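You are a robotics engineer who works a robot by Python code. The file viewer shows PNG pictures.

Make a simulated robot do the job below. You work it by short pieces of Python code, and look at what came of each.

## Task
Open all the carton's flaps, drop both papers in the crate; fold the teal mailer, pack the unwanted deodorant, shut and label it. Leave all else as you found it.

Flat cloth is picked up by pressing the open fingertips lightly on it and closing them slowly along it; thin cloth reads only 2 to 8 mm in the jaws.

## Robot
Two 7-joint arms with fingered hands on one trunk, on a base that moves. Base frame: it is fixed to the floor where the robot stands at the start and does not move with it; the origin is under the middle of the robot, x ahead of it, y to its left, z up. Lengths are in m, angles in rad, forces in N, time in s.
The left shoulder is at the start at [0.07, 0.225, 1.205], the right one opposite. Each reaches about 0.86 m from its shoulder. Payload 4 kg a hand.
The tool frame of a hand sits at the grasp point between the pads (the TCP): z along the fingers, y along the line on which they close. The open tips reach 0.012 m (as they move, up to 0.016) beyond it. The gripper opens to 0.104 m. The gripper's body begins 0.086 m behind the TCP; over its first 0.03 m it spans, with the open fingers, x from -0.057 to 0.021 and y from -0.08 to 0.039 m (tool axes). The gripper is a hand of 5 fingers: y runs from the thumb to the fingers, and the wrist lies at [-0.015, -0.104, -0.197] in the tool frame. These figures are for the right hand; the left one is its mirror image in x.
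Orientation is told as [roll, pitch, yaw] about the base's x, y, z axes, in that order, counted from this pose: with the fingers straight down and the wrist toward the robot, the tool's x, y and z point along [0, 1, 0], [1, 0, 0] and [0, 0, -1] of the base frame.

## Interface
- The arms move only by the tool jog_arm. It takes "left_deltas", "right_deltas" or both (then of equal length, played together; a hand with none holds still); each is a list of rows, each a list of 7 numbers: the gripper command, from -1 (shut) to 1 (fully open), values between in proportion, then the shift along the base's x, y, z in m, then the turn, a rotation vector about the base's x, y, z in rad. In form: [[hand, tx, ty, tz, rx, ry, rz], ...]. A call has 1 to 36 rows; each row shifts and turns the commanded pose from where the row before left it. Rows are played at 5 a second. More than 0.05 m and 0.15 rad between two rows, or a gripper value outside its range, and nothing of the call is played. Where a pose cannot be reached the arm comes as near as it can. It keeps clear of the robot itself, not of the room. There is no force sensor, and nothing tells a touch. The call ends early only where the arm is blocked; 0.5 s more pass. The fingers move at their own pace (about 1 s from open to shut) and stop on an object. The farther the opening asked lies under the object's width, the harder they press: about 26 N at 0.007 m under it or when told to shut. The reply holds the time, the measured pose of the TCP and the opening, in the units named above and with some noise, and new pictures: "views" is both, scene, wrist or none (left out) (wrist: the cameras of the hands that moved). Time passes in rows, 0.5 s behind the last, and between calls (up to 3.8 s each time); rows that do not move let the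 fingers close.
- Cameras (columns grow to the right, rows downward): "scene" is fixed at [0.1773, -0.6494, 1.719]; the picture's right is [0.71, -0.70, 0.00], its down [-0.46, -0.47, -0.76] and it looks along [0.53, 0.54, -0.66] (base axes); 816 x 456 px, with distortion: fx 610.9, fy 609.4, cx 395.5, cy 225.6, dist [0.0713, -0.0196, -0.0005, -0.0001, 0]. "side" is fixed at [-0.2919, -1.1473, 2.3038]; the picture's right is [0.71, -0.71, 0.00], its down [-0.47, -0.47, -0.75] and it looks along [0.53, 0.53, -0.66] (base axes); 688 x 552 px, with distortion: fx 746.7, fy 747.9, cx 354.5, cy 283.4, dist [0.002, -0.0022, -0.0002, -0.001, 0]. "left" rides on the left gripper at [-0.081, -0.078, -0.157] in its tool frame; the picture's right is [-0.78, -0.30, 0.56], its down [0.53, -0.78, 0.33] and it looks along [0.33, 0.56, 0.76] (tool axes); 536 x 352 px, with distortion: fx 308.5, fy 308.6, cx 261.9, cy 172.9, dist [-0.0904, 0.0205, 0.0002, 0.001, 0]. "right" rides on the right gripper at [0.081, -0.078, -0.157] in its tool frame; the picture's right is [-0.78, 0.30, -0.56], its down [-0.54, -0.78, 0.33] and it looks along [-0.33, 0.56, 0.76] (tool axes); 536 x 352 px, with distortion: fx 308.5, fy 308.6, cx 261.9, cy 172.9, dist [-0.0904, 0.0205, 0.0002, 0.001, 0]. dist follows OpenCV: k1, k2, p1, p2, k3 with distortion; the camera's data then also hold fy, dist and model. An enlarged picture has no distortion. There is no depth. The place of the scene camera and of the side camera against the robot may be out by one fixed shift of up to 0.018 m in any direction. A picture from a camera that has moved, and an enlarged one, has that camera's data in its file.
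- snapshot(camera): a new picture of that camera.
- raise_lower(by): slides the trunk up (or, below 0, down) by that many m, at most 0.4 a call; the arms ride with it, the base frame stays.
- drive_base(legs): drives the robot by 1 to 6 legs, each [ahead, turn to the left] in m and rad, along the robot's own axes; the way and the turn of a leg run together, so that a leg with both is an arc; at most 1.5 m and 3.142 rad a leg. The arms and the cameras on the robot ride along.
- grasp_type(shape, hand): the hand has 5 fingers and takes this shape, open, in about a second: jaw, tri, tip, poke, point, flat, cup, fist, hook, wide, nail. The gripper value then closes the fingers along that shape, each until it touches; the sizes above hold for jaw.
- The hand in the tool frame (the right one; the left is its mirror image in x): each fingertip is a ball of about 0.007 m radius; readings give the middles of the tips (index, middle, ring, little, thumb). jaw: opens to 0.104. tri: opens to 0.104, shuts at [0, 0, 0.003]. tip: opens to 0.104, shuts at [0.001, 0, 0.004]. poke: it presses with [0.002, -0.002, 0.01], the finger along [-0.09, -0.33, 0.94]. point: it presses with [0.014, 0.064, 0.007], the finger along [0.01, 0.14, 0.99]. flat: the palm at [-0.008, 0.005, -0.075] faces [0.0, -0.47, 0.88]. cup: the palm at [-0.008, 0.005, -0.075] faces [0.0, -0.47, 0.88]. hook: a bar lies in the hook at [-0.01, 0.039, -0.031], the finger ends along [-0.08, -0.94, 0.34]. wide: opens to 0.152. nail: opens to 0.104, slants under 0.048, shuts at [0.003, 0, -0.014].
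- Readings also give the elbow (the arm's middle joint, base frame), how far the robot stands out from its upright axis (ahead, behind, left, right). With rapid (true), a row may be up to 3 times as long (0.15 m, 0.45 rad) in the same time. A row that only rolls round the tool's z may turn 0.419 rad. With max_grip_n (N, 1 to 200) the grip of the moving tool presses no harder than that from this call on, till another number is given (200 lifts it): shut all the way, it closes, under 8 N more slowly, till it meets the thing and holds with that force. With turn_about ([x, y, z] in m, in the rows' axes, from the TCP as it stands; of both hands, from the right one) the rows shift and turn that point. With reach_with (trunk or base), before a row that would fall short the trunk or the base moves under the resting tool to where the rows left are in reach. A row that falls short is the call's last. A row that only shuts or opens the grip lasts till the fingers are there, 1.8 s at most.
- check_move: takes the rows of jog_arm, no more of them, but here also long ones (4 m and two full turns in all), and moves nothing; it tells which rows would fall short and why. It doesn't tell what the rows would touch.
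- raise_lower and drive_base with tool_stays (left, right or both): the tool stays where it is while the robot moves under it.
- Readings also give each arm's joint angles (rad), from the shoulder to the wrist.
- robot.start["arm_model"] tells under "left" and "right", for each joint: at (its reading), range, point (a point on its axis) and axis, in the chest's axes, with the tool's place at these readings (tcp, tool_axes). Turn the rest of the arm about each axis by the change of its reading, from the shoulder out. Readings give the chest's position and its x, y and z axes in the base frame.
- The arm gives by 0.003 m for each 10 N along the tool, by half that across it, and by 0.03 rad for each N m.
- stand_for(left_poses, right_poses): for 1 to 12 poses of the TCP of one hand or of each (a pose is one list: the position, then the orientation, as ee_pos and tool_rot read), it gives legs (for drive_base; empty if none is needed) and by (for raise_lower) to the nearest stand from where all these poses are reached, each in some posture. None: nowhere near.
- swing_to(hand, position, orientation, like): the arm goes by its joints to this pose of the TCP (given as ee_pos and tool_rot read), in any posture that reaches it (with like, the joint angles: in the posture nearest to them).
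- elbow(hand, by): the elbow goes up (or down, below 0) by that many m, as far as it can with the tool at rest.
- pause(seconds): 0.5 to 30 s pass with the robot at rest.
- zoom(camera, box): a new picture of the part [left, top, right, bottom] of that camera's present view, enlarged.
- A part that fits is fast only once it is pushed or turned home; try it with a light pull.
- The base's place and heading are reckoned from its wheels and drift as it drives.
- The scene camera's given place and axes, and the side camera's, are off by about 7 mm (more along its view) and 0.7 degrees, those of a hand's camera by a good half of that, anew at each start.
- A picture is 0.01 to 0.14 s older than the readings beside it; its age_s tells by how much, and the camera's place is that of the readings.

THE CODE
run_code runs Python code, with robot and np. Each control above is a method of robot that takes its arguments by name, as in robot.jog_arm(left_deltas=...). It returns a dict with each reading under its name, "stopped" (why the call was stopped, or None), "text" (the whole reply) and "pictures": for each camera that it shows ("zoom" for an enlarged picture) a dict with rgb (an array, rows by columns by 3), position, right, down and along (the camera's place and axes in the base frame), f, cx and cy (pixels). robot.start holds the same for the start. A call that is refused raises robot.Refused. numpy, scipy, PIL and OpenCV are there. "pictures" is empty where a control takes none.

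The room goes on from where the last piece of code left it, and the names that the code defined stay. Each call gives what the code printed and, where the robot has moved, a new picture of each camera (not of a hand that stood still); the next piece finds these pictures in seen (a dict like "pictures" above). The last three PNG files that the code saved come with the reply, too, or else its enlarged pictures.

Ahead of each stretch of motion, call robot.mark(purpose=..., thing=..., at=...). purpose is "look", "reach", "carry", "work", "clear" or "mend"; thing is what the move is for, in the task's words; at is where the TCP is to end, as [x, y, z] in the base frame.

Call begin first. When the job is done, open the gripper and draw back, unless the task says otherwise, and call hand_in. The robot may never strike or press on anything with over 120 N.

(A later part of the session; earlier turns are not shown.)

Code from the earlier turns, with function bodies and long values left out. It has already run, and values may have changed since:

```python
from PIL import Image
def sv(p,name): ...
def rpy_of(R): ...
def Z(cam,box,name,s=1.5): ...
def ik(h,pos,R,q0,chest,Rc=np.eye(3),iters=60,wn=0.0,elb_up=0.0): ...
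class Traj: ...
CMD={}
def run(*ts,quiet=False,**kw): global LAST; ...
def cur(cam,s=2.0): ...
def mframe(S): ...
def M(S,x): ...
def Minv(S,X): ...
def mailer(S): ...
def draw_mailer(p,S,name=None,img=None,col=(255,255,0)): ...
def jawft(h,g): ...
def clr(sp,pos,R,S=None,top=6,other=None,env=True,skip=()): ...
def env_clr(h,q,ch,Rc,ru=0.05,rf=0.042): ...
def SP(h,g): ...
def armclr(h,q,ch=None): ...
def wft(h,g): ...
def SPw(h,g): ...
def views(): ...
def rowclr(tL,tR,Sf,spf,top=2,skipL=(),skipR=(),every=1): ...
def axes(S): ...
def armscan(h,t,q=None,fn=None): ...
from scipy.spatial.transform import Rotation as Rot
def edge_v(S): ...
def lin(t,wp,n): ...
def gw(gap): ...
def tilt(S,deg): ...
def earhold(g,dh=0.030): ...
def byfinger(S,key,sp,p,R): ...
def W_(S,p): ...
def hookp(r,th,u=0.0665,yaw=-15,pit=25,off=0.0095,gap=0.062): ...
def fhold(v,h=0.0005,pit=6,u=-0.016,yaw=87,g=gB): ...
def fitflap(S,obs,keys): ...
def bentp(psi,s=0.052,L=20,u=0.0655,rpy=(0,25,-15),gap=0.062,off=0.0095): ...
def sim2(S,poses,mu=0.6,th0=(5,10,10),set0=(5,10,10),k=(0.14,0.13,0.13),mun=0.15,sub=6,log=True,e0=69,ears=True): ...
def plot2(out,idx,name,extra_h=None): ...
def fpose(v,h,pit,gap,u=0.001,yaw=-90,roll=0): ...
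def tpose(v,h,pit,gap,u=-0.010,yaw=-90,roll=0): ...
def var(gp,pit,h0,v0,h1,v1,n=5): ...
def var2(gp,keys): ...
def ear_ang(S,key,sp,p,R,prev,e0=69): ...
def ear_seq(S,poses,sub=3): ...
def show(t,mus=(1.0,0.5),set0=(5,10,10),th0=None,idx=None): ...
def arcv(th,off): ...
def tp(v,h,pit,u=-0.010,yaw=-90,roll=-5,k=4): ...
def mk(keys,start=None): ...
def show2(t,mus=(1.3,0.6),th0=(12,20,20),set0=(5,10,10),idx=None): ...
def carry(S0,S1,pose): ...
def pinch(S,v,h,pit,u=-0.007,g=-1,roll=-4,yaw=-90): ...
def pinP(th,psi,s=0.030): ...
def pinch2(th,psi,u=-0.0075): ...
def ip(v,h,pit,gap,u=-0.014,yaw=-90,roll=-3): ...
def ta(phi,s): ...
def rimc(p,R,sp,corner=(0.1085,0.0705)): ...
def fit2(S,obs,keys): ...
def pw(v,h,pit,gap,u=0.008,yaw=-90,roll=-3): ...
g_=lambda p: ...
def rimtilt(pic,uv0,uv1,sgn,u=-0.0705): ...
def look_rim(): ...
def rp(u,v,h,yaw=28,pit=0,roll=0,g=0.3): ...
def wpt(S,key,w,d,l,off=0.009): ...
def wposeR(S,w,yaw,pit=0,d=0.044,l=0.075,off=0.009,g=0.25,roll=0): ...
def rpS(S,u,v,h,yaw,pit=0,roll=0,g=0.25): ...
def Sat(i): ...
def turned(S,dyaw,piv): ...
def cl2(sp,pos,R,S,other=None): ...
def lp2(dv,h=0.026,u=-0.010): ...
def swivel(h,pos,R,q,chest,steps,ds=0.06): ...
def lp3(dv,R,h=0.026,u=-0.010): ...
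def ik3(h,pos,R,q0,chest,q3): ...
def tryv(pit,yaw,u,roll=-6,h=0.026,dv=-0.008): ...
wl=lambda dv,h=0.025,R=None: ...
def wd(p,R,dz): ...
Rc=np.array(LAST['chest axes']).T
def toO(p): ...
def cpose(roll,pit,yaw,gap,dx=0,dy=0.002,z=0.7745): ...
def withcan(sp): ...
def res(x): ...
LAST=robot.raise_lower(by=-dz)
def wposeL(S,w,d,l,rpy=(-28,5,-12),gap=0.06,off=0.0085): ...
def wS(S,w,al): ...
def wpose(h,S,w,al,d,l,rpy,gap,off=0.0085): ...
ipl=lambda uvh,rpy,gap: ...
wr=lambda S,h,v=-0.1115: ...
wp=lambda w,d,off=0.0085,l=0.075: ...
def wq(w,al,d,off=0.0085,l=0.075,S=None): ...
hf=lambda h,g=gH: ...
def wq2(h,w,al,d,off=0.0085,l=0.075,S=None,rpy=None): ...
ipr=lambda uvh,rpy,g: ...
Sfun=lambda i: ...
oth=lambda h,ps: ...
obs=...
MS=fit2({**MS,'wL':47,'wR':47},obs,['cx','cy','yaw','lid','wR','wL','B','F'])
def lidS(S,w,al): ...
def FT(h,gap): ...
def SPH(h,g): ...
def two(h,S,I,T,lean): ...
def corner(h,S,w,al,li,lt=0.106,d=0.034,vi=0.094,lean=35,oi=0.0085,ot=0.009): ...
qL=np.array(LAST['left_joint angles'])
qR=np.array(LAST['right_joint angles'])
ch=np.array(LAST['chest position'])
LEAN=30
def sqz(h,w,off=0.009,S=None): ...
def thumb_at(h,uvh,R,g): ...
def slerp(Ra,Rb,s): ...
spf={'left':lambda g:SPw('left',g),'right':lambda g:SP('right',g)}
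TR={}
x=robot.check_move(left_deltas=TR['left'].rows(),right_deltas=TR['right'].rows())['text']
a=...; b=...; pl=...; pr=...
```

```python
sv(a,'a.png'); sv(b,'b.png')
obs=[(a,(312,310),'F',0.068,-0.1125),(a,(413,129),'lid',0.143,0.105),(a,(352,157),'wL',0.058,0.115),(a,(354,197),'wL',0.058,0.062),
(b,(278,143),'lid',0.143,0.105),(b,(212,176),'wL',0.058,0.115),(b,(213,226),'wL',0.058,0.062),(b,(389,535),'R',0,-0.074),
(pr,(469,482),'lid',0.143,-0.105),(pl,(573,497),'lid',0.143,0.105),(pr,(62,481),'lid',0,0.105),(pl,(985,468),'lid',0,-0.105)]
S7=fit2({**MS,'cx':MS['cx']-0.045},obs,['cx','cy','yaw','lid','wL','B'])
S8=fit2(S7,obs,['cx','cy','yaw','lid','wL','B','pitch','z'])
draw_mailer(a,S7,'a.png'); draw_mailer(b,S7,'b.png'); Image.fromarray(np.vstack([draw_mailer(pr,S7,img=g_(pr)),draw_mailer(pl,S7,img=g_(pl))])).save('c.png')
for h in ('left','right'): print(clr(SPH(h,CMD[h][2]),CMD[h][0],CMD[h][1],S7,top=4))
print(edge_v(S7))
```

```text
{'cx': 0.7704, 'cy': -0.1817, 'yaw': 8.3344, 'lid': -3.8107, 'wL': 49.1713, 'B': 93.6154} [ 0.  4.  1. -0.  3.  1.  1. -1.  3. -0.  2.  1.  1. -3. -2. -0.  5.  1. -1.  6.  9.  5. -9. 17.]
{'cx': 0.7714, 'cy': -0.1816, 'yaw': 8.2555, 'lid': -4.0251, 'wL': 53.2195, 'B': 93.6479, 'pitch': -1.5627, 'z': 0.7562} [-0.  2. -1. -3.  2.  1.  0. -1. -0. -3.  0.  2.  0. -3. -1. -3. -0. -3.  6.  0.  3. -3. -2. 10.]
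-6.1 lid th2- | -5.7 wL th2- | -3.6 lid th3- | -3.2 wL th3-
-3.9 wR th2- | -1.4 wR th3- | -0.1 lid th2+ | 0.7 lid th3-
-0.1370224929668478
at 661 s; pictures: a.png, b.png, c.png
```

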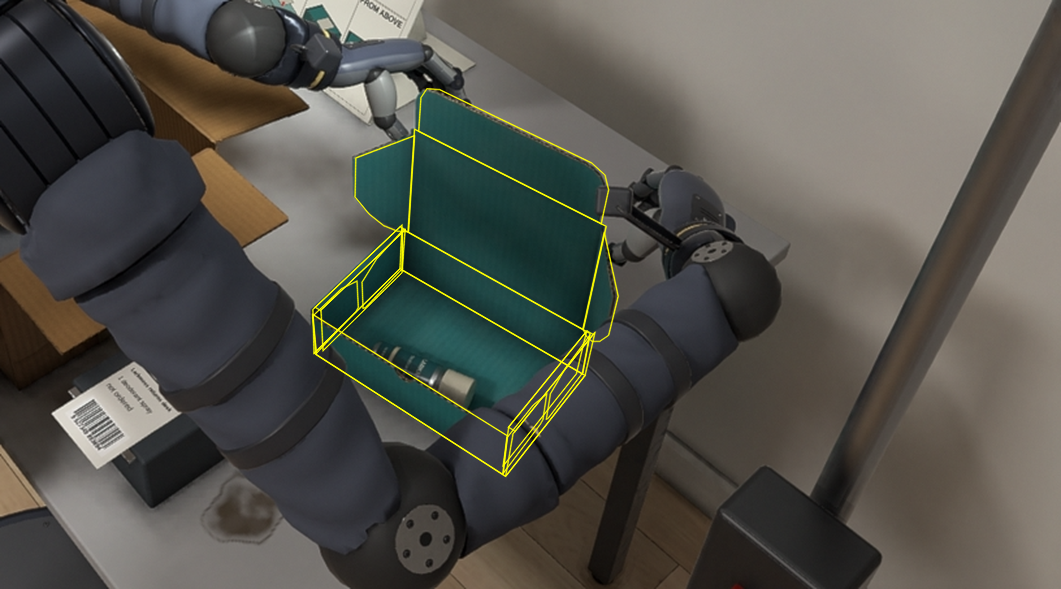

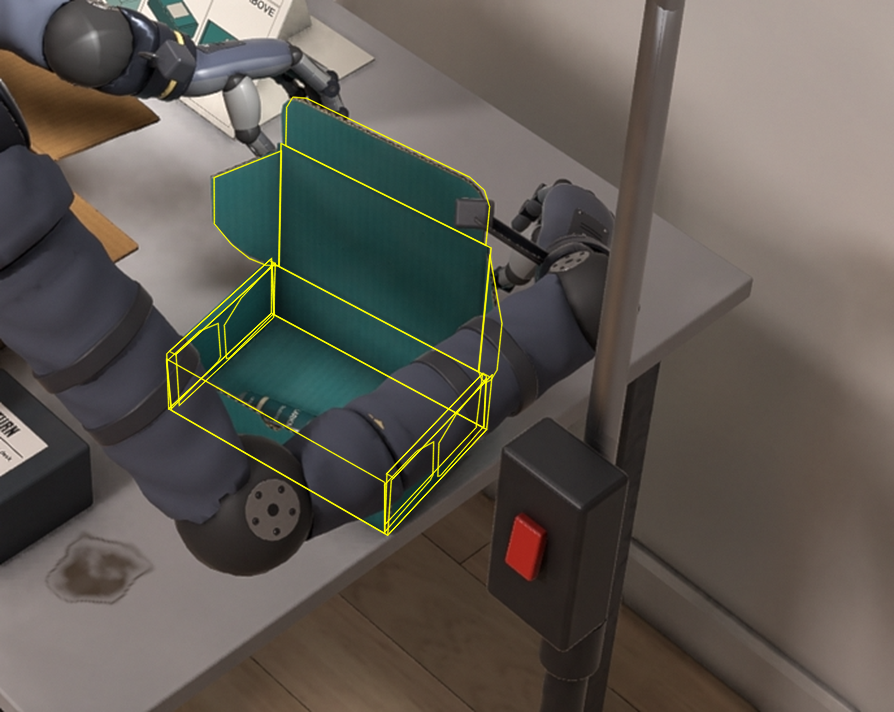

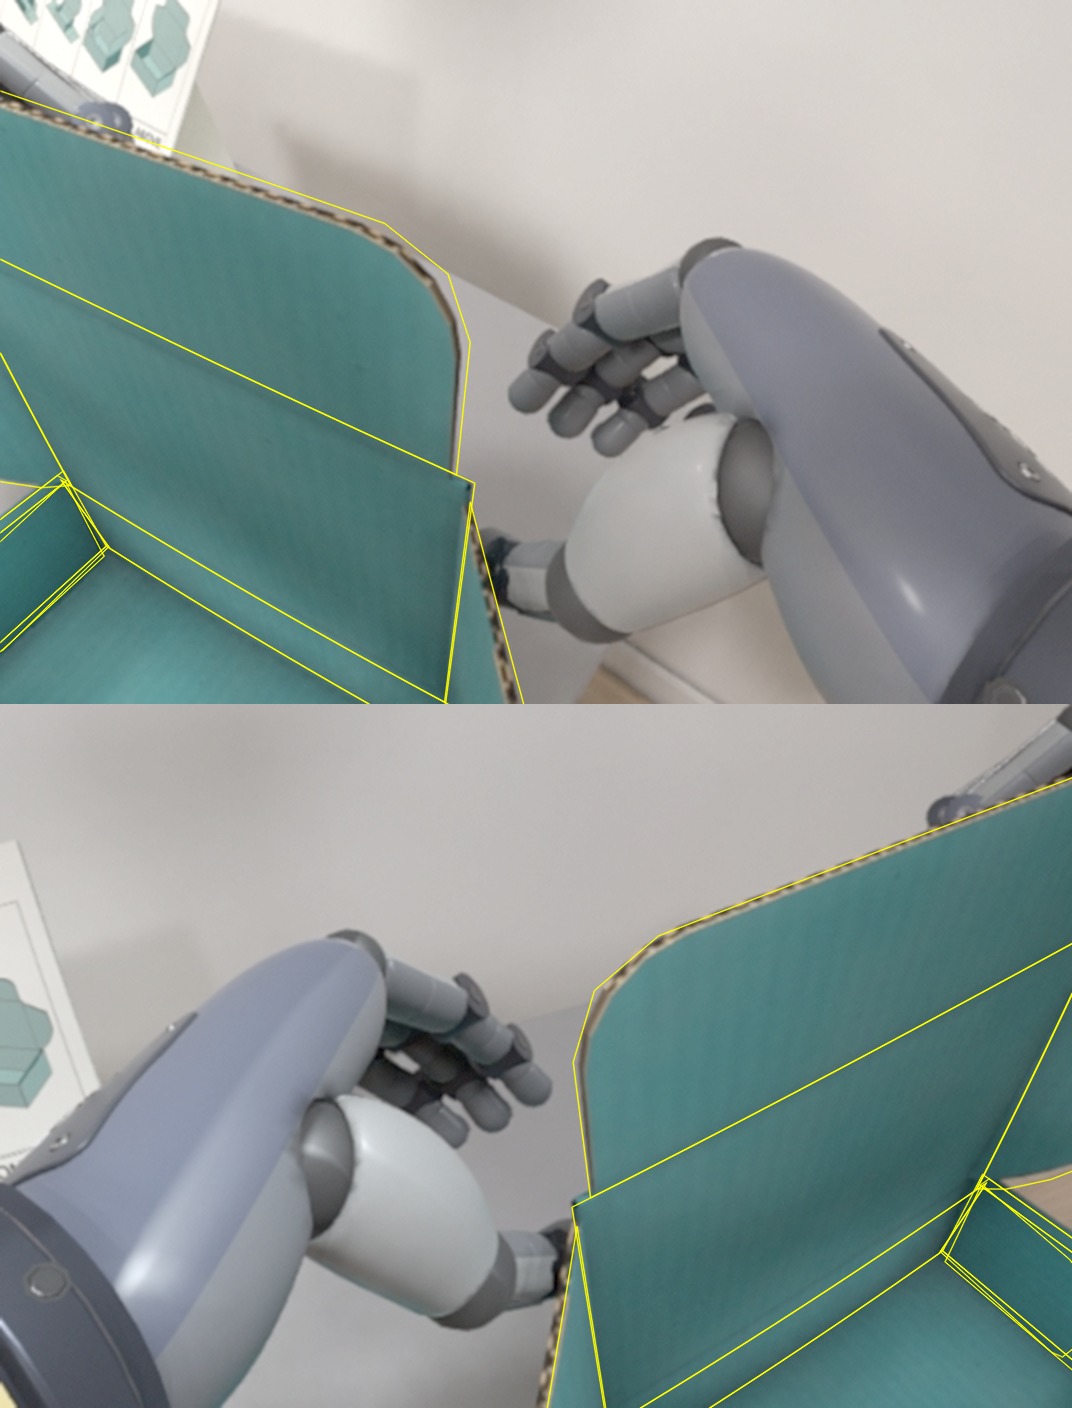

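```python
ZB0=(Z('scene',[400,180,560,300],None,1.3),Z('side',[360,250,460,330],None,1.3))
MS={**S7,'B':92,'lid':-2,'wL':48,'wR':48}; U_,V_,Z_=axes(MS)
def gg(h,gap): return -1.0 if gap is None else (gw(gap) if h=='left' else gap/0.052-1)
def pinch(h,S,w,al,gap,p=20,psi=0,rho=0,d=0.038,l=0.103,dn=0.0):
    sg=1 if h=='left' else -1; key='wL' if h=='left' else 'wR'; T=lidS(S,w,al); o,A,B,poly=mailer(T)[key]; n=-np.cross(A,B); el=B*np.sign(poly[2][1])
    P=o+A*d+el*l+n*dn; p_=np.radians(p); z=-el*np.cos(p_)-n*np.sin(p_); y=n*np.cos(p_)-el*np.sin(p_); R=np.c_[np.cross(y,z),y,z]
    R=Rot.from_rotvec(-axes(S)[1]*np.radians(rho)).as_matrix()@Rot.from_rotvec(-sg*el*np.radians(psi)).as_matrix()@R
    return P-R@np.array([0,0,0.003]),R,gg(h,gap)
qL=np.array(LAST['left_joint angles']); qR=np.array(LAST['right_joint angles'])
for p in (15,24):
  ql,qr=qL,qR
  for w,al,gap,psi,rho in ((48,0,0.036,0,0),(95,0,0.004,14,0),(95,25,0.004,14,-5),(92,50,0.004,12,-10)):
    L_=pinch('left',MS,w,al,gap,p,psi,rho); R_=pinch('right',MS,w,al,gap,p,psi,rho)
    rl=ik('left',L_[0],L_[1],ql,ch,Rc,iters=150); rr=ik('right',R_[0],R_[1],qr,ch,Rc,iters=150); ql,qr=rl[0],rr[0]
    print(p,w,al,np.round(np.degrees(rpy_of(L_[1]))),clr(SPH('left',L_[2]),L_[0],L_[1],lidS(MS,w,al),top=6,skip=('table',),other=(SPH('right',R_[2]),R_[0],R_[1])))
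    print('     L',round(rl[1],3),np.round(ql,1),env_clr('left',ql,ch,Rc,0.036,0.033),'R',round(rr[1],3),np.round(qr,1),armclr('right',qr,ch)[0])
```

```text
15 48 0 [ 0. 15. 56.] 13.2 tuck th1+ | 15.4 wL th2+ | 15.9 wL mid3- | 16.0 wL idx3- | 16.5 wL th3+ | 18.9 wL ring3-
     L 0.0 [ 1.1 -0.  -1.5  1.5  0.8 -1.9  2.5] (176, 'flapFar') R 0.0 [ 0.4  0.7 -0.4  1.8  0.5 -1.7  1. ] 118
15 95 0 [-0. 15. 89.] -1.3 wL idx3- | 0.9 wL th3+ | 2.1 wL th2+ | 2.8 wL mid3- | 5.3 wL idxN- | 7.8 wL idx2-
     L 0.084 [ 0.9 -0.4 -0.9  0.6  0.3 -1.9  2.5] (159, 'flapFar') R 0.0 [ 0.5  0.7 -0.6  1.8  0.4 -1.9  1.7] 126
15 95 25 [-20.  11.  85.] -1.2 wL idx3- | 0.9 wL th3+ | 2.1 wL th2+ | 2.9 wL mid3- | 4.4 tuck th1+ | 5.4 wL idxN-
     L 0.02 [ 0.2 -0.4 -0.9  1.5 -0.7 -1.9  2.4] (47, 'flapN') R 0.0 [ 0.1  0.8 -0.4  2.1  0.3 -1.5  1.9] 129
15 92 50 [-39.   5.  81.] -9.2 flapR ring1+ | -8.8 flapR palm- | -6.8 flapR lit1- | -5.4 flapR mid1- | -2.9 tuck th1+ | -1.0 wL idx3-
     L 0.0 [ 0.1 -0.4 -1.1  1.3 -1.  -1.8  2.7] (33, 'flapN') R 0.0 [-0.3  0.8 -0.3  2.1 -0.2 -1.   2.2] 173
24 48 0 [ 0. 24. 56.] 12.0 wL th2+ | 12.2 tuck th1+ | 13.9 wL th3+ | 14.4 wL mid3- | 14.6 wL idx3- | 18.0 wL ring3-
     L 0.0 [ 1.   0.1 -1.4  1.5  0.9 -1.9  2.4] (160, 'flapFar') R 0.0 [ 0.5  0.7 -0.5  1.7  0.7 -1.7  1. ] 108
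24 95 0 [-0. 24. 89.] -1.9 wL idx3- | -1.0 wL th2+ | 0.3 wL th3+ | 2.2 wL mid3- | 3.3 wL idxN- | 6.0 wL midN-
     L 0.07 [ 0.6 -0.3 -0.8  1.2  0.1 -1.9  2.4] (97, 'cartR') R 0.0 [ 0.5  0.6 -0.4  1.8  0.5 -1.9  1.6] 137
24 95 25 [-21.  19.  81.] -1.8 wL idx3- | -1.2 wL th2+ | 0.4 wL th3+ | 2.3 wL mid3- | 3.4 wL idxN- | 4.0 tuck th1+
     L 0.0 [ 0.2 -0.4 -0.9  1.6 -0.6 -2.   2.4] (52, 'cartR') R 0.0 [ 0.   0.7 -0.2  2.1  0.4 -1.5  1.7] 145
24 92 50 [-40.  12.  75.] -13.9 flapR palm- | -9.9 flapR ring1- | -8.0 flapR lit1+ | -6.6 flapR mid1- | -1.7 wL th2+ | -1.6 wL idx3-
     L 0.0 [ 0.1 -0.3 -1.1  1.5 -0.8 -1.8  2.7] (20, 'flapN') R 0.0 [-0.4  0.7 -0.1  2.1  0.2 -0.9  1.8] 180
at 661 s; pictures: 1046_zoom.png, 1047_zoom.png
```

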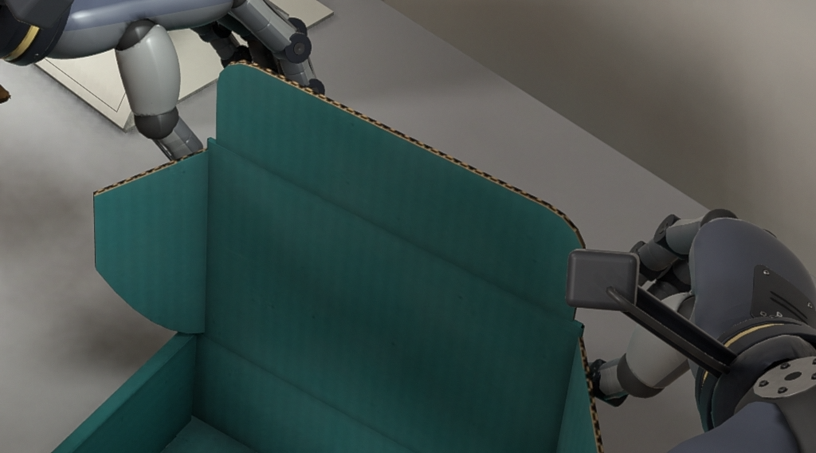

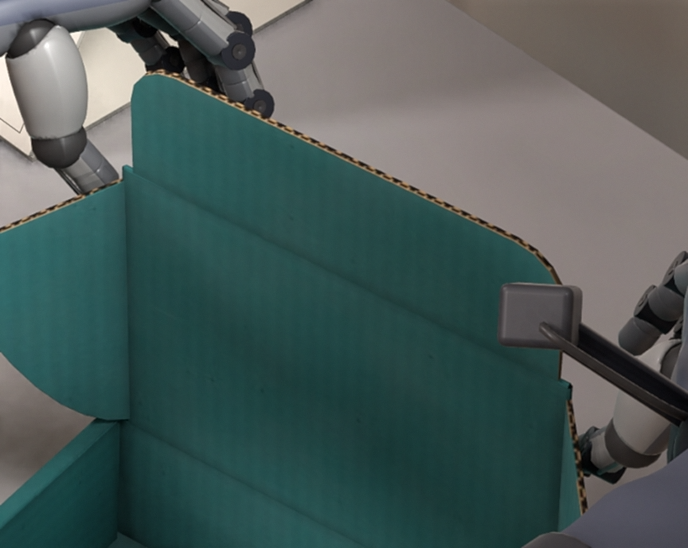

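```python
def seq(Sa,Sb,p,psi,rho0,rho1):
    out=[]
    for s,w in ((0,48),(0.33,64),(0.67,80),(1,95)):
        S={**Sa,**{k:Sa[k]+s*(Sb[k]-Sa[k]) for k in('cx','cy','yaw')}}; out.append((S,w,0,psi*s,rho0))
    for al in (12,25,40,56): out.append((Sb,94,al,psi,rho0+(rho1-rho0)*al/56))
    return out
for dz,yb,p,psi,rho0,rho1 in ((0.09,0,20,18,8,-6),(0.09,-2,22,25,10,-6),(0.05,0,22,25,10,-6),(0.13,0,20,18,8,-6)):
    Sb={**MS,'cx':0.822,'cy':-0.18,'yaw':yb}; c2=ch+[0,0,dz]; ql,qr=qL,qR; print(dz,yb,p,psi)
    for k,(S,w,al,ps_,rho) in enumerate(seq(MS,Sb,p,psi,rho0,rho1)):
        L_=pinch('left',S,w,al,0.004,p,ps_,rho); R_=pinch('right',S,w,al,0.004,p,ps_,rho)
        rl=ik('left',L_[0],L_[1],ql,c2,Rc,iters=150); rr=ik('right',R_[0],R_[1],qr,c2,Rc,iters=150); ql,qr=rl[0],rr[0]
        if k in(0,3,5,7): print('  ',w,al,'L',round(rl[1],3),np.round(ql[[1,3,5,6]],1),env_clr('left',ql,c2,Rc,0.036,0.033)[0],'R',round(rr[1],3),np.round(qr[[3,5]],1),armclr('right',qr,c2)[0],clr(SPH('left',L_[2]),L_[0],L_[1],lidS(S,w,al),top=3,skip=('table','wL'),other=(SPH('right',R_[2]),R_[0],R_[1])))
```

```text
0.09 0 20 18
   48 0 L 0.0 [-0.   1.4 -1.8  2.3] 183 R 0.0 [ 1.7 -1.4] 151 21.6 tuck th1+ | 24.3 lid idx3+ | 25.5 lid th2+
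   95 0 L 0.0 [-0.2  1.  -1.7  2.5] 199 R 0.0 [ 1.6 -1.6] 206 21.1 lid idx2+ | 21.2 tuck th1+ | 21.7 lid idx3+
   94 25 L 0.0 [-0.1  1.2 -1.7  2.8] 152 R 0.0 [ 1.8 -1.2] 215 13.2 tuck th1+ | 20.4 lid idx2+ | 21.0 tuck th2+
   94 56 L 0.0 [-0.2  1.  -1.5  3. ] 67 R 0.0 [ 1.6 -0.4] 252 -10.3 flapR palm+ | -0.7 L ringN- | -0.5 L1 ringN-
0.09 -2 22 25
   48 0 L 0.0 [-0.   1.4 -1.8  2.3] 173 R 0.0 [ 1.7 -1.4] 148 23.4 tuck th1+ | 24.2 lid idx3+ | 26.3 lid th2+
   95 0 L 0.0 [-0.2  1.1 -1.7  2.3] 190 R 0.0 [ 1.6 -1.6] 196 18.7 lid idx2+ | 20.1 lid idx3+ | 22.7 lid idxN+
   94 25 L 0.0 [-0.1  1.3 -1.6  2.6] 143 R 0.0 [ 1.8 -1.1] 208 14.0 tuck th1+ | 17.9 lid idx2+ | 19.6 lid idx3+
   94 56 L 0.0 [-0.1  1.1 -1.5  2.9] 62 R 0.0 [ 1.6 -0.4] 250 -6.4 flapR palm- | 1.4 tuck th1+ | 2.0 L ringN-
0.05 0 22 25
   48 0 L 0.0 [ 0.   1.5 -1.9  2.4] 157 R 0.0 [ 1.7 -1.4] 133 23.4 tuck th1+ | 24.2 lid idx3+ | 26.3 lid th2+
   95 0 L 0.0 [-0.1  1.2 -1.8  2.4] 174 R 0.0 [ 1.7 -1.7] 175 18.7 lid idx2+ | 20.1 lid idx3+ | 22.7 lid idxN+
   94 25 L 0.0 [-0.1  1.4 -1.8  2.7] 134 R 0.0 [ 1.9 -1.2] 189 14.0 tuck th1+ | 17.9 lid idx2+ | 19.6 lid idx3+
   94 56 L 0.0 [-0.1  1.2 -1.7  3. ] 60 R 0.0 [ 1.8 -0.5] 236 -8.7 flapR palm- | 1.4 tuck th1+ | 2.0 L ringN-
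0.13 0 20 18
   48 0 L 0.0 [-0.   1.3 -1.7  2.3] 191 R 0.0 [ 1.6 -1.3] 167 21.6 tuck th1+ | 24.3 lid idx3+ | 25.5 lid th2+
   95 0 L 0.0 [-0.3  0.8 -1.6  2.4] 215 R 0.0 [ 1.5 -1.5] 225 21.1 lid idx2+ | 21.2 tuck th1+ | 21.7 lid idx3+
   94 25 L 0.0 [-0.2  1.1 -1.6  2.8] 164 R 0.0 [ 1.7 -1.1] 230 13.2 tuck th1+ | 20.4 lid idx2+ | 21.0 tuck th2+
   94 56 L 0.003 [-0.4  0.8 -1.2  3. ] 73 R 0.0 [ 1.5 -0.3] 256 -10.3 flapR palm+ | -0.7 L ringN- | -0.5 L1 ringN-
at 661 s; pictures: none, as the robot has not moved
```

```python
TR={}
for h,sg in (('left',1),('right',-1)):
    p,R,g=CMD[h]; Pf=pinch(h,MS,48,0,0.036,21,0,9); t=Traj(h)
    Rn=slerp(R,Pf[1],0.2); f=FT(h,0.037)[4]; th=p+R@f
    lin(t,(th+V_*sg*0.034+U_*0.004+Z_*0.004-Rn@f,Rn,g),3); TR[h]=t
    print(h,[clr(SPH(h,g),t.p[i],t.R[i],MS,top=1,skip=('table',)) for i in (1,3)],[clr(SPH(h,g),t.p[-1]+[0,0,dz],t.R[-1],MS,top=1,skip=('table',)) for dz in (0.04,0.08)])
sc,q=armscan('right',TR['right']); print(sc,armclr('right',q,ch+[0,0,0.04]),armclr('right',q,ch+[0,0,0.08]))
robot.mark(purpose='mend',thing='teal mailer: pinch both wings, as pushing them slid the box',at=list(map(float,pinch('right',MS,48,0,0.036,21,0,9)[0])))
if min(sc)>40:
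    run(TR['left'],TR['right'],views='none',quiet=True)
    Z1=(Z('scene',[400,180,560,300],None,1.3),Z('side',[360,250,460,330],None,1.3))
    Image.fromarray(np.dstack([Z1[0]['rgb'][...,1],ZB0[0]['rgb'][...,1],ZB0[0]['rgb'][...,1]])).save('a.png')
```

```text
left ['2.1 wL th2-', '20.1 wL th2-'] ['27.6 lid thN-', '32.0 tuck th3-']
right ['4.3 wR th2-', '22.6 wR th2-'] ['31.9 wR thN-', '37.9 tuck th3-']
[104, 99, 94, 91] (91, 330) (91, 368)
TEXT: ["left joints allow a turn about the tool's z of: [6.283, -1.92]", "right joints allow a turn about the tool's z of: [2.967, -1.222]"]
at 662 s; pictures: scene, right, left, side, a.png
```

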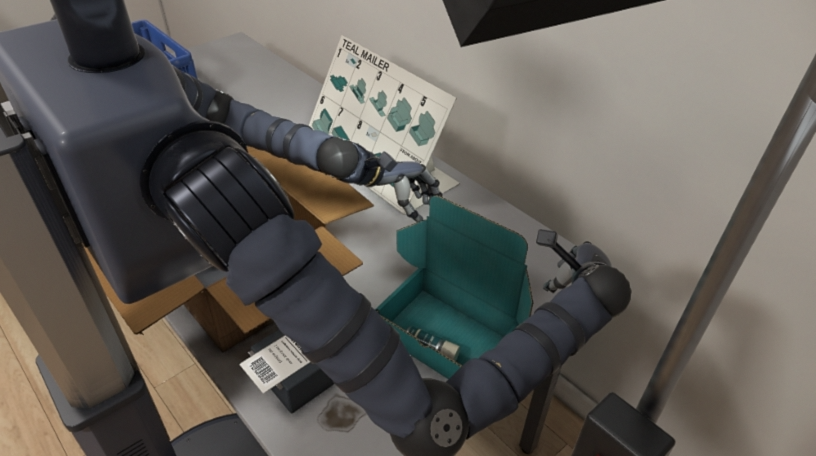

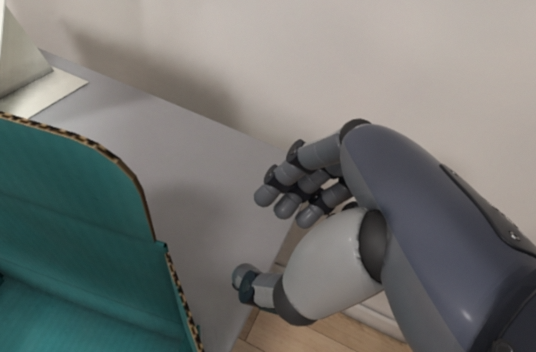

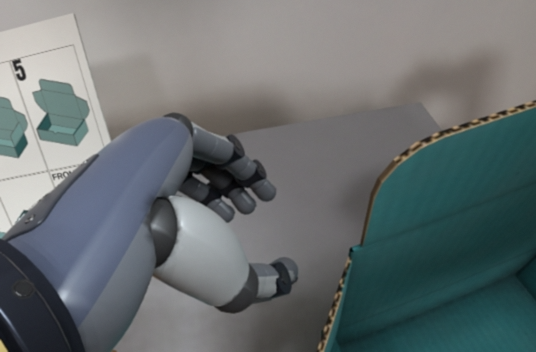

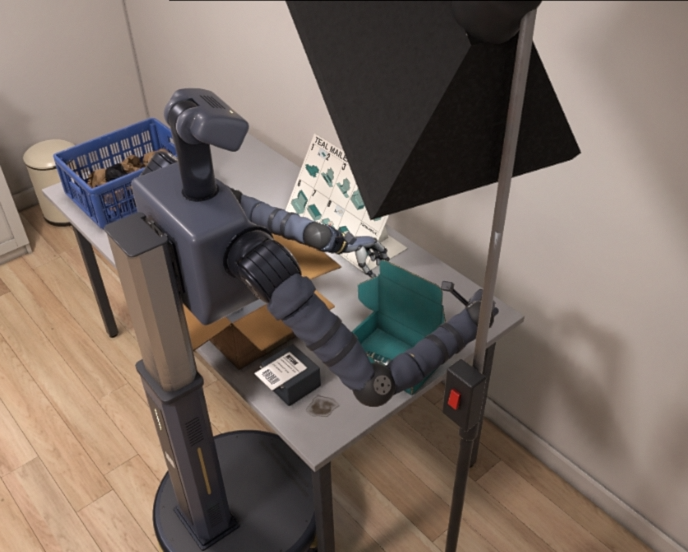

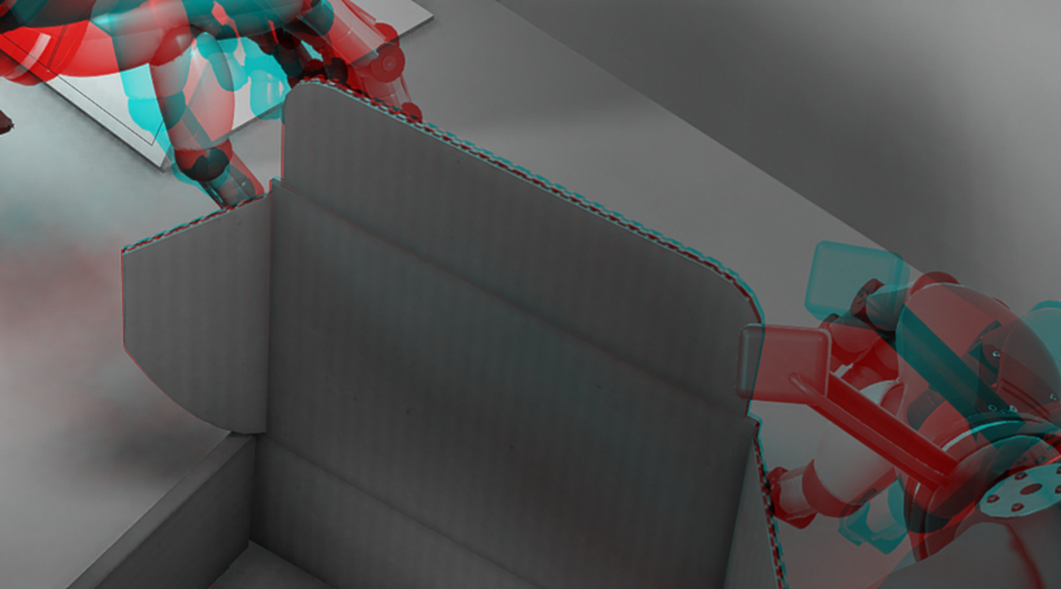

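```python
LAST=robot.raise_lower(by=0.08); print(LAST['stopped'])
for h in ('left','right'): CMD[h][0]=CMD[h][0]+np.array([0,0,0.08])
ch=np.array(LAST['chest position']); Rc=np.array(LAST['chest axes']).T
print([np.round((np.array(LAST[h+'_ee_pos'])-CMD[h][0])*1000,1) for h in ('left','right')])
PP=dict(p=21,rho=9)
TR={}
for h in ('left','right'):
    Pf=pinch(h,MS,47,0,0.038,**PP); pre=(Pf[0]-Pf[1][:,2]*0.036,Pf[1],Pf[2])
    TR[h]=Traj(h).via([((pre[0]*0.6+CMD[h][0]*0.4)+[0,0,0.006]+V_*(0.008 if h=='left' else -0.008),slerp(CMD[h][1],Pf[1],0.62),Pf[2]),pre],v=0.035,w=0.14,smooth=0.012)
rowclr(TR['left'],TR['right'],MS,spf,top=1,skipL=('table',),skipR=('table',),every=2); print(len(TR['left']),len(TR['right']),min(armscan('right',TR['right'])[0]))
n=max(len(t) for t in TR.values()); [t.hold(n-len(t)) for t in TR.values()]
x=robot.check_move(left_deltas=TR['left'].rows(),right_deltas=TR['right'].rows())['text']; print(x[:200])
```

```text
None
[array([-1.1, -1.6, -2. ]), array([-1.9,  0.2, -0.1])]
0  L 32.0 tuck th3- || R 37.9 tuck th3-
2  L 27.6 tuck th3- || R 33.8 tuck th3+
4  L 28.0 tuck th2+ || R 32.4 tuck th2+
6  L 26.8 wL th3+ || R 27.4 wR th3+
8  L 19.8 wL th3+ || R 19.8 wR th3+
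8 8 90
every row is in reach
left fingertips at the last pose, as now bent (base frame): [[0.816, -0.021, 0.949], [0.802, -0.011, 0.947], [0.79, 0.0, 0.949], [0.78, 0.013, 0.958], [0.781, -0.058, 0.962]]
rig
at 664 s; pictures: scene, right, left, side
```

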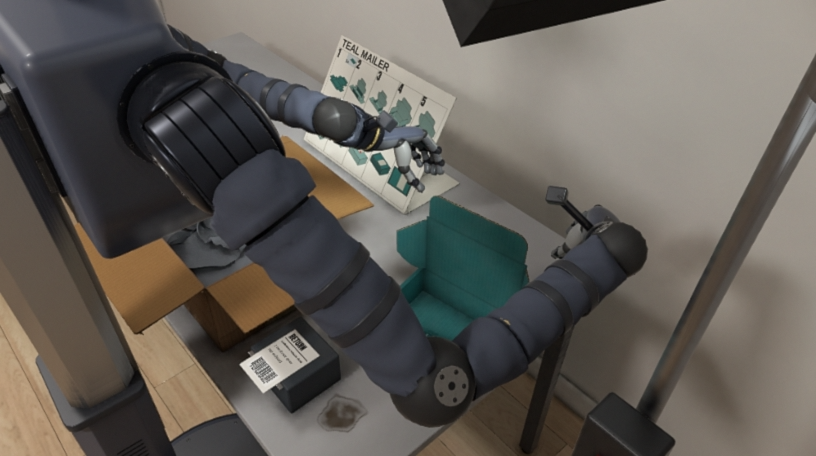

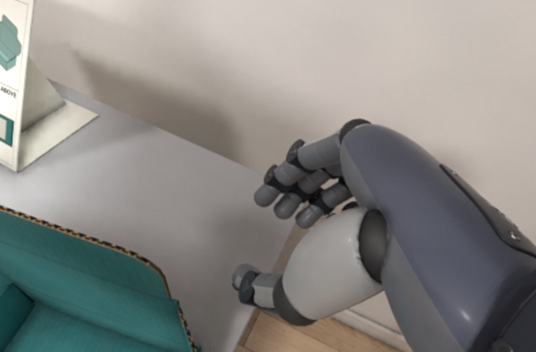

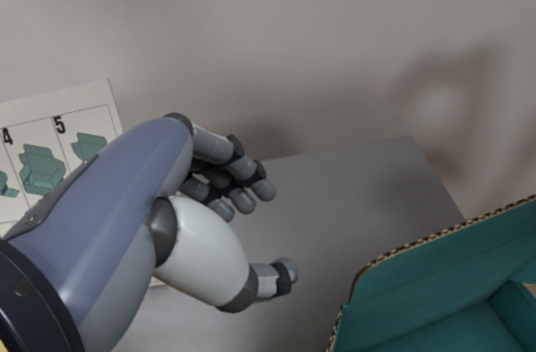

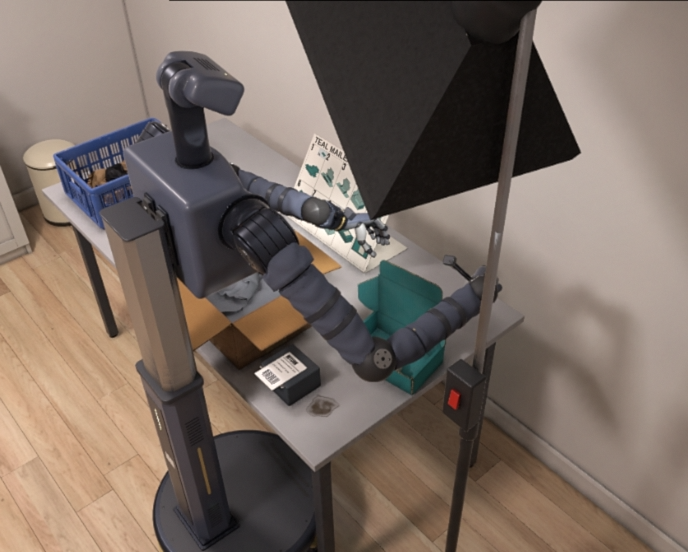

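```python
run(TR['left'],TR['right'],views='none')
a,b=views(); pr=cur('right',2); pl=cur('left',2); draw_mailer(a,MS,'a.png'); draw_mailer(b,MS,'b.png'); Image.fromarray(np.vstack([draw_mailer(pr,MS,img=g_(pr)),draw_mailer(pl,MS,img=g_(pl))])).save('c.png')
```

```text
TEXT: ["left joints allow a turn about the tool's z of: [2.443, -0.873]", "right joints allow a turn about the tool's z of: [2.443, -2.618]"]
t 665.8 stopped None chest [0.3456, 0.056, 1.3719] base [0.3462, 0.0576, -0.084]
  left wide pos [0.7955, -0.0357, 0.9572] rpy [-6.4 14.5 53.2] gap 0.0386 err mm [-1.6 -0.1 -2.5] deg [ 0.4  0.2 -0.2]
    q [0.632, -0.028, -1.11, 1.529, 0.162, -1.955, 2.115] elbow [0.6334, 0.2316, 1.1101]
  right jaw pos [0.8347, -0.3116, 0.9613] rpy [  7.1  14.7 -36.7] gap 0.0396 err mm [-3.2  2.3  1.6] deg [ 0.2 -0.2 -0.2]
    q [0.304, 0.712, -0.361, 1.733, 0.52, -1.433, 0.995] elbow [0.4749, -0.3909, 1.1338]
at 666 s; pictures: scene, right, left, side, a.png, b.png, c.png
```

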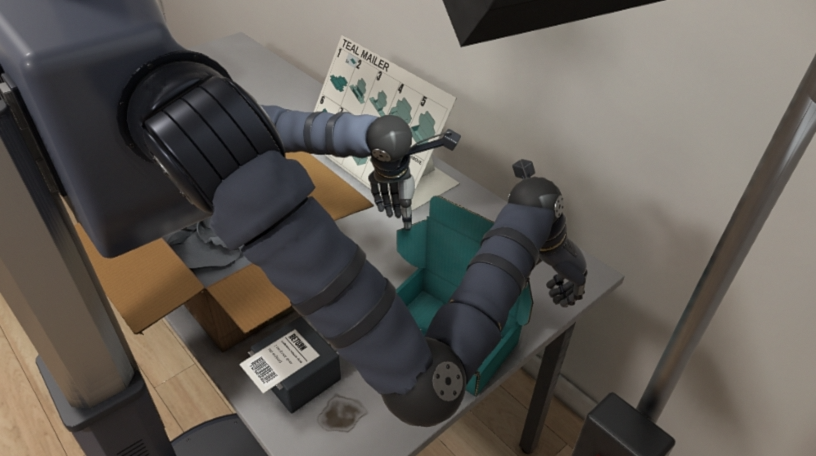

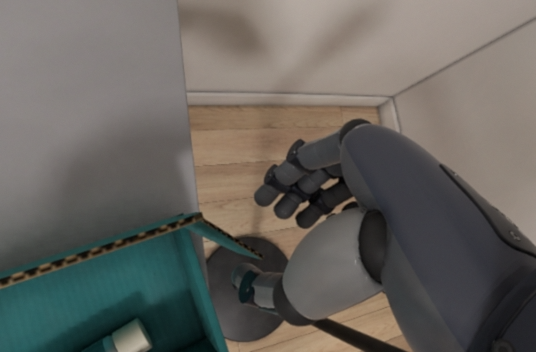

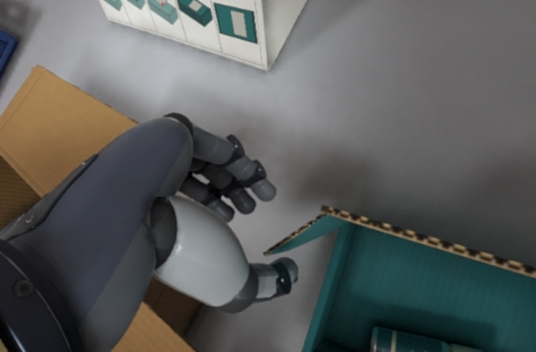

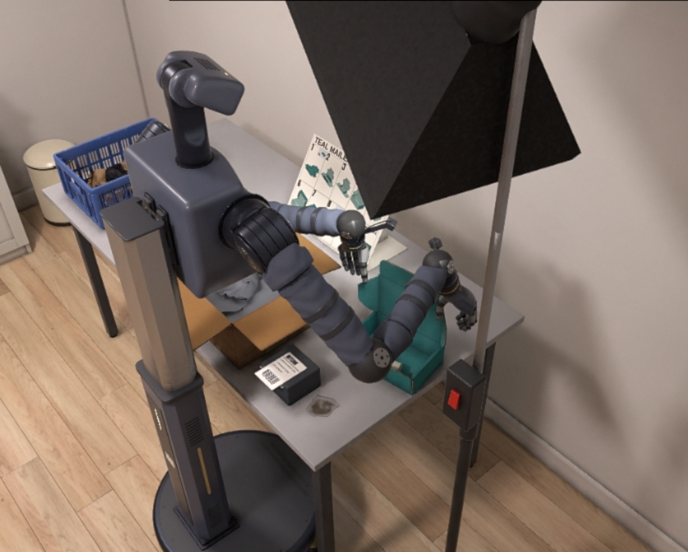

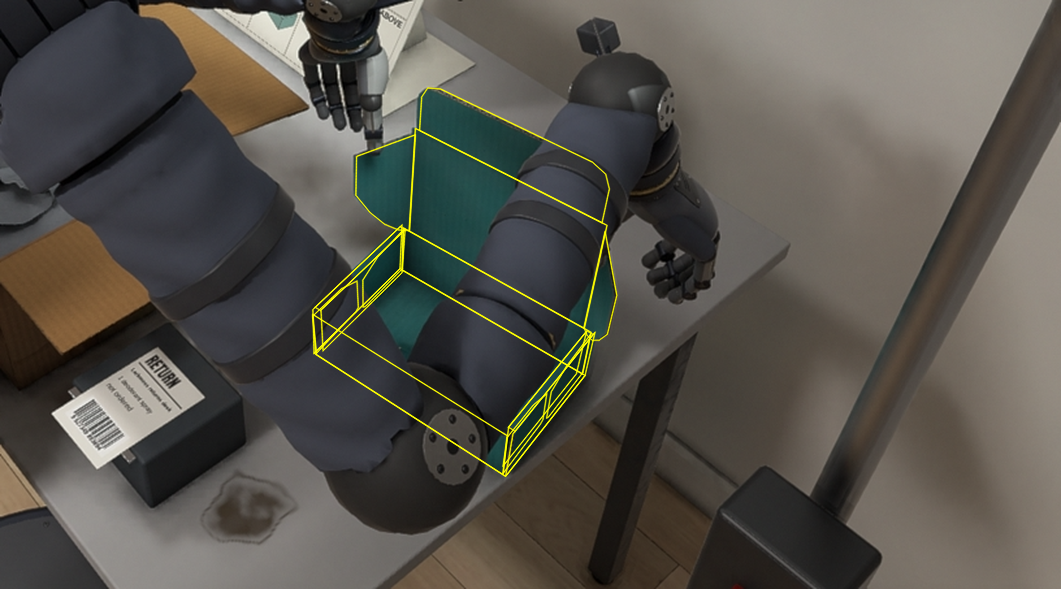

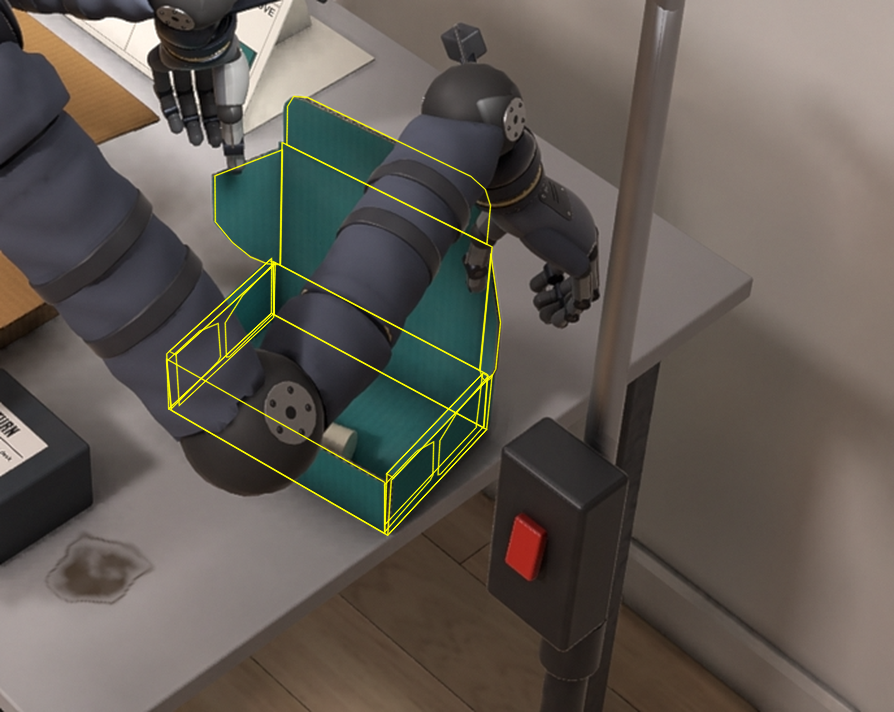

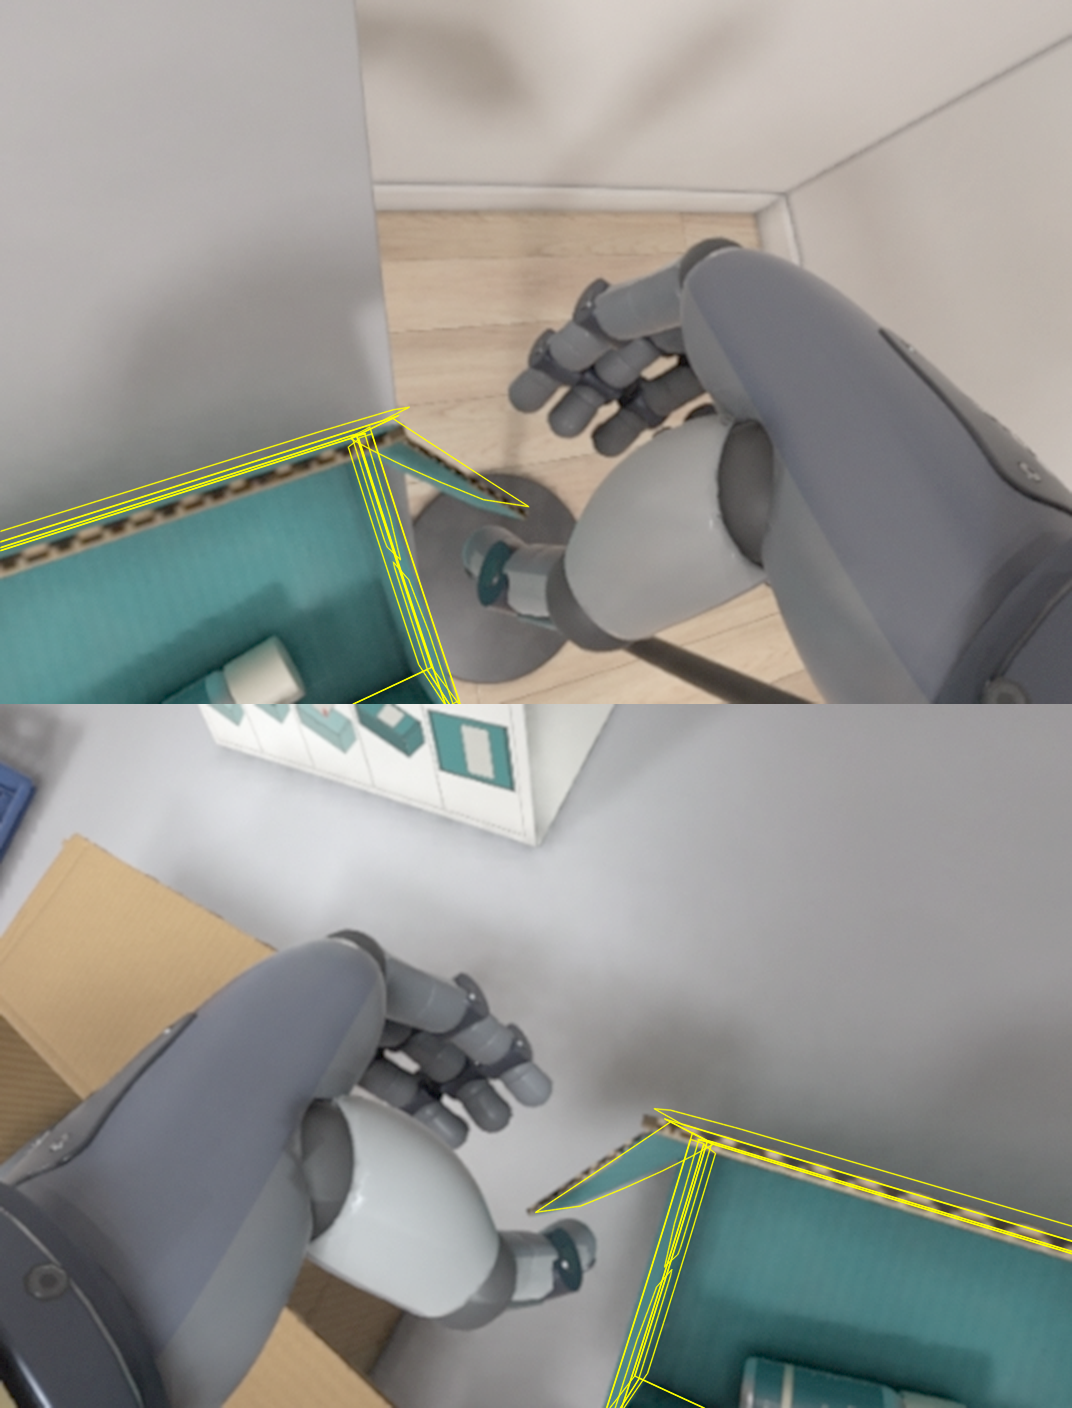

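```python
import inspect
a=robot.snapshot(camera='scene'); b=robot.snapshot(camera='left'); c=robot.snapshot(camera='right')
from PIL import Image
for n,r in (('scene',a),('left',b),('right',c)):
    im=Image.fromarray(r['pictures'][n]['rgb']); im=im.resize((im.width*2,im.height*2),Image.LANCZOS); im.save(f'now_{n}.png')
```

```text
at 666 s; pictures: now_scene.png, now_left.png, now_right.png
```

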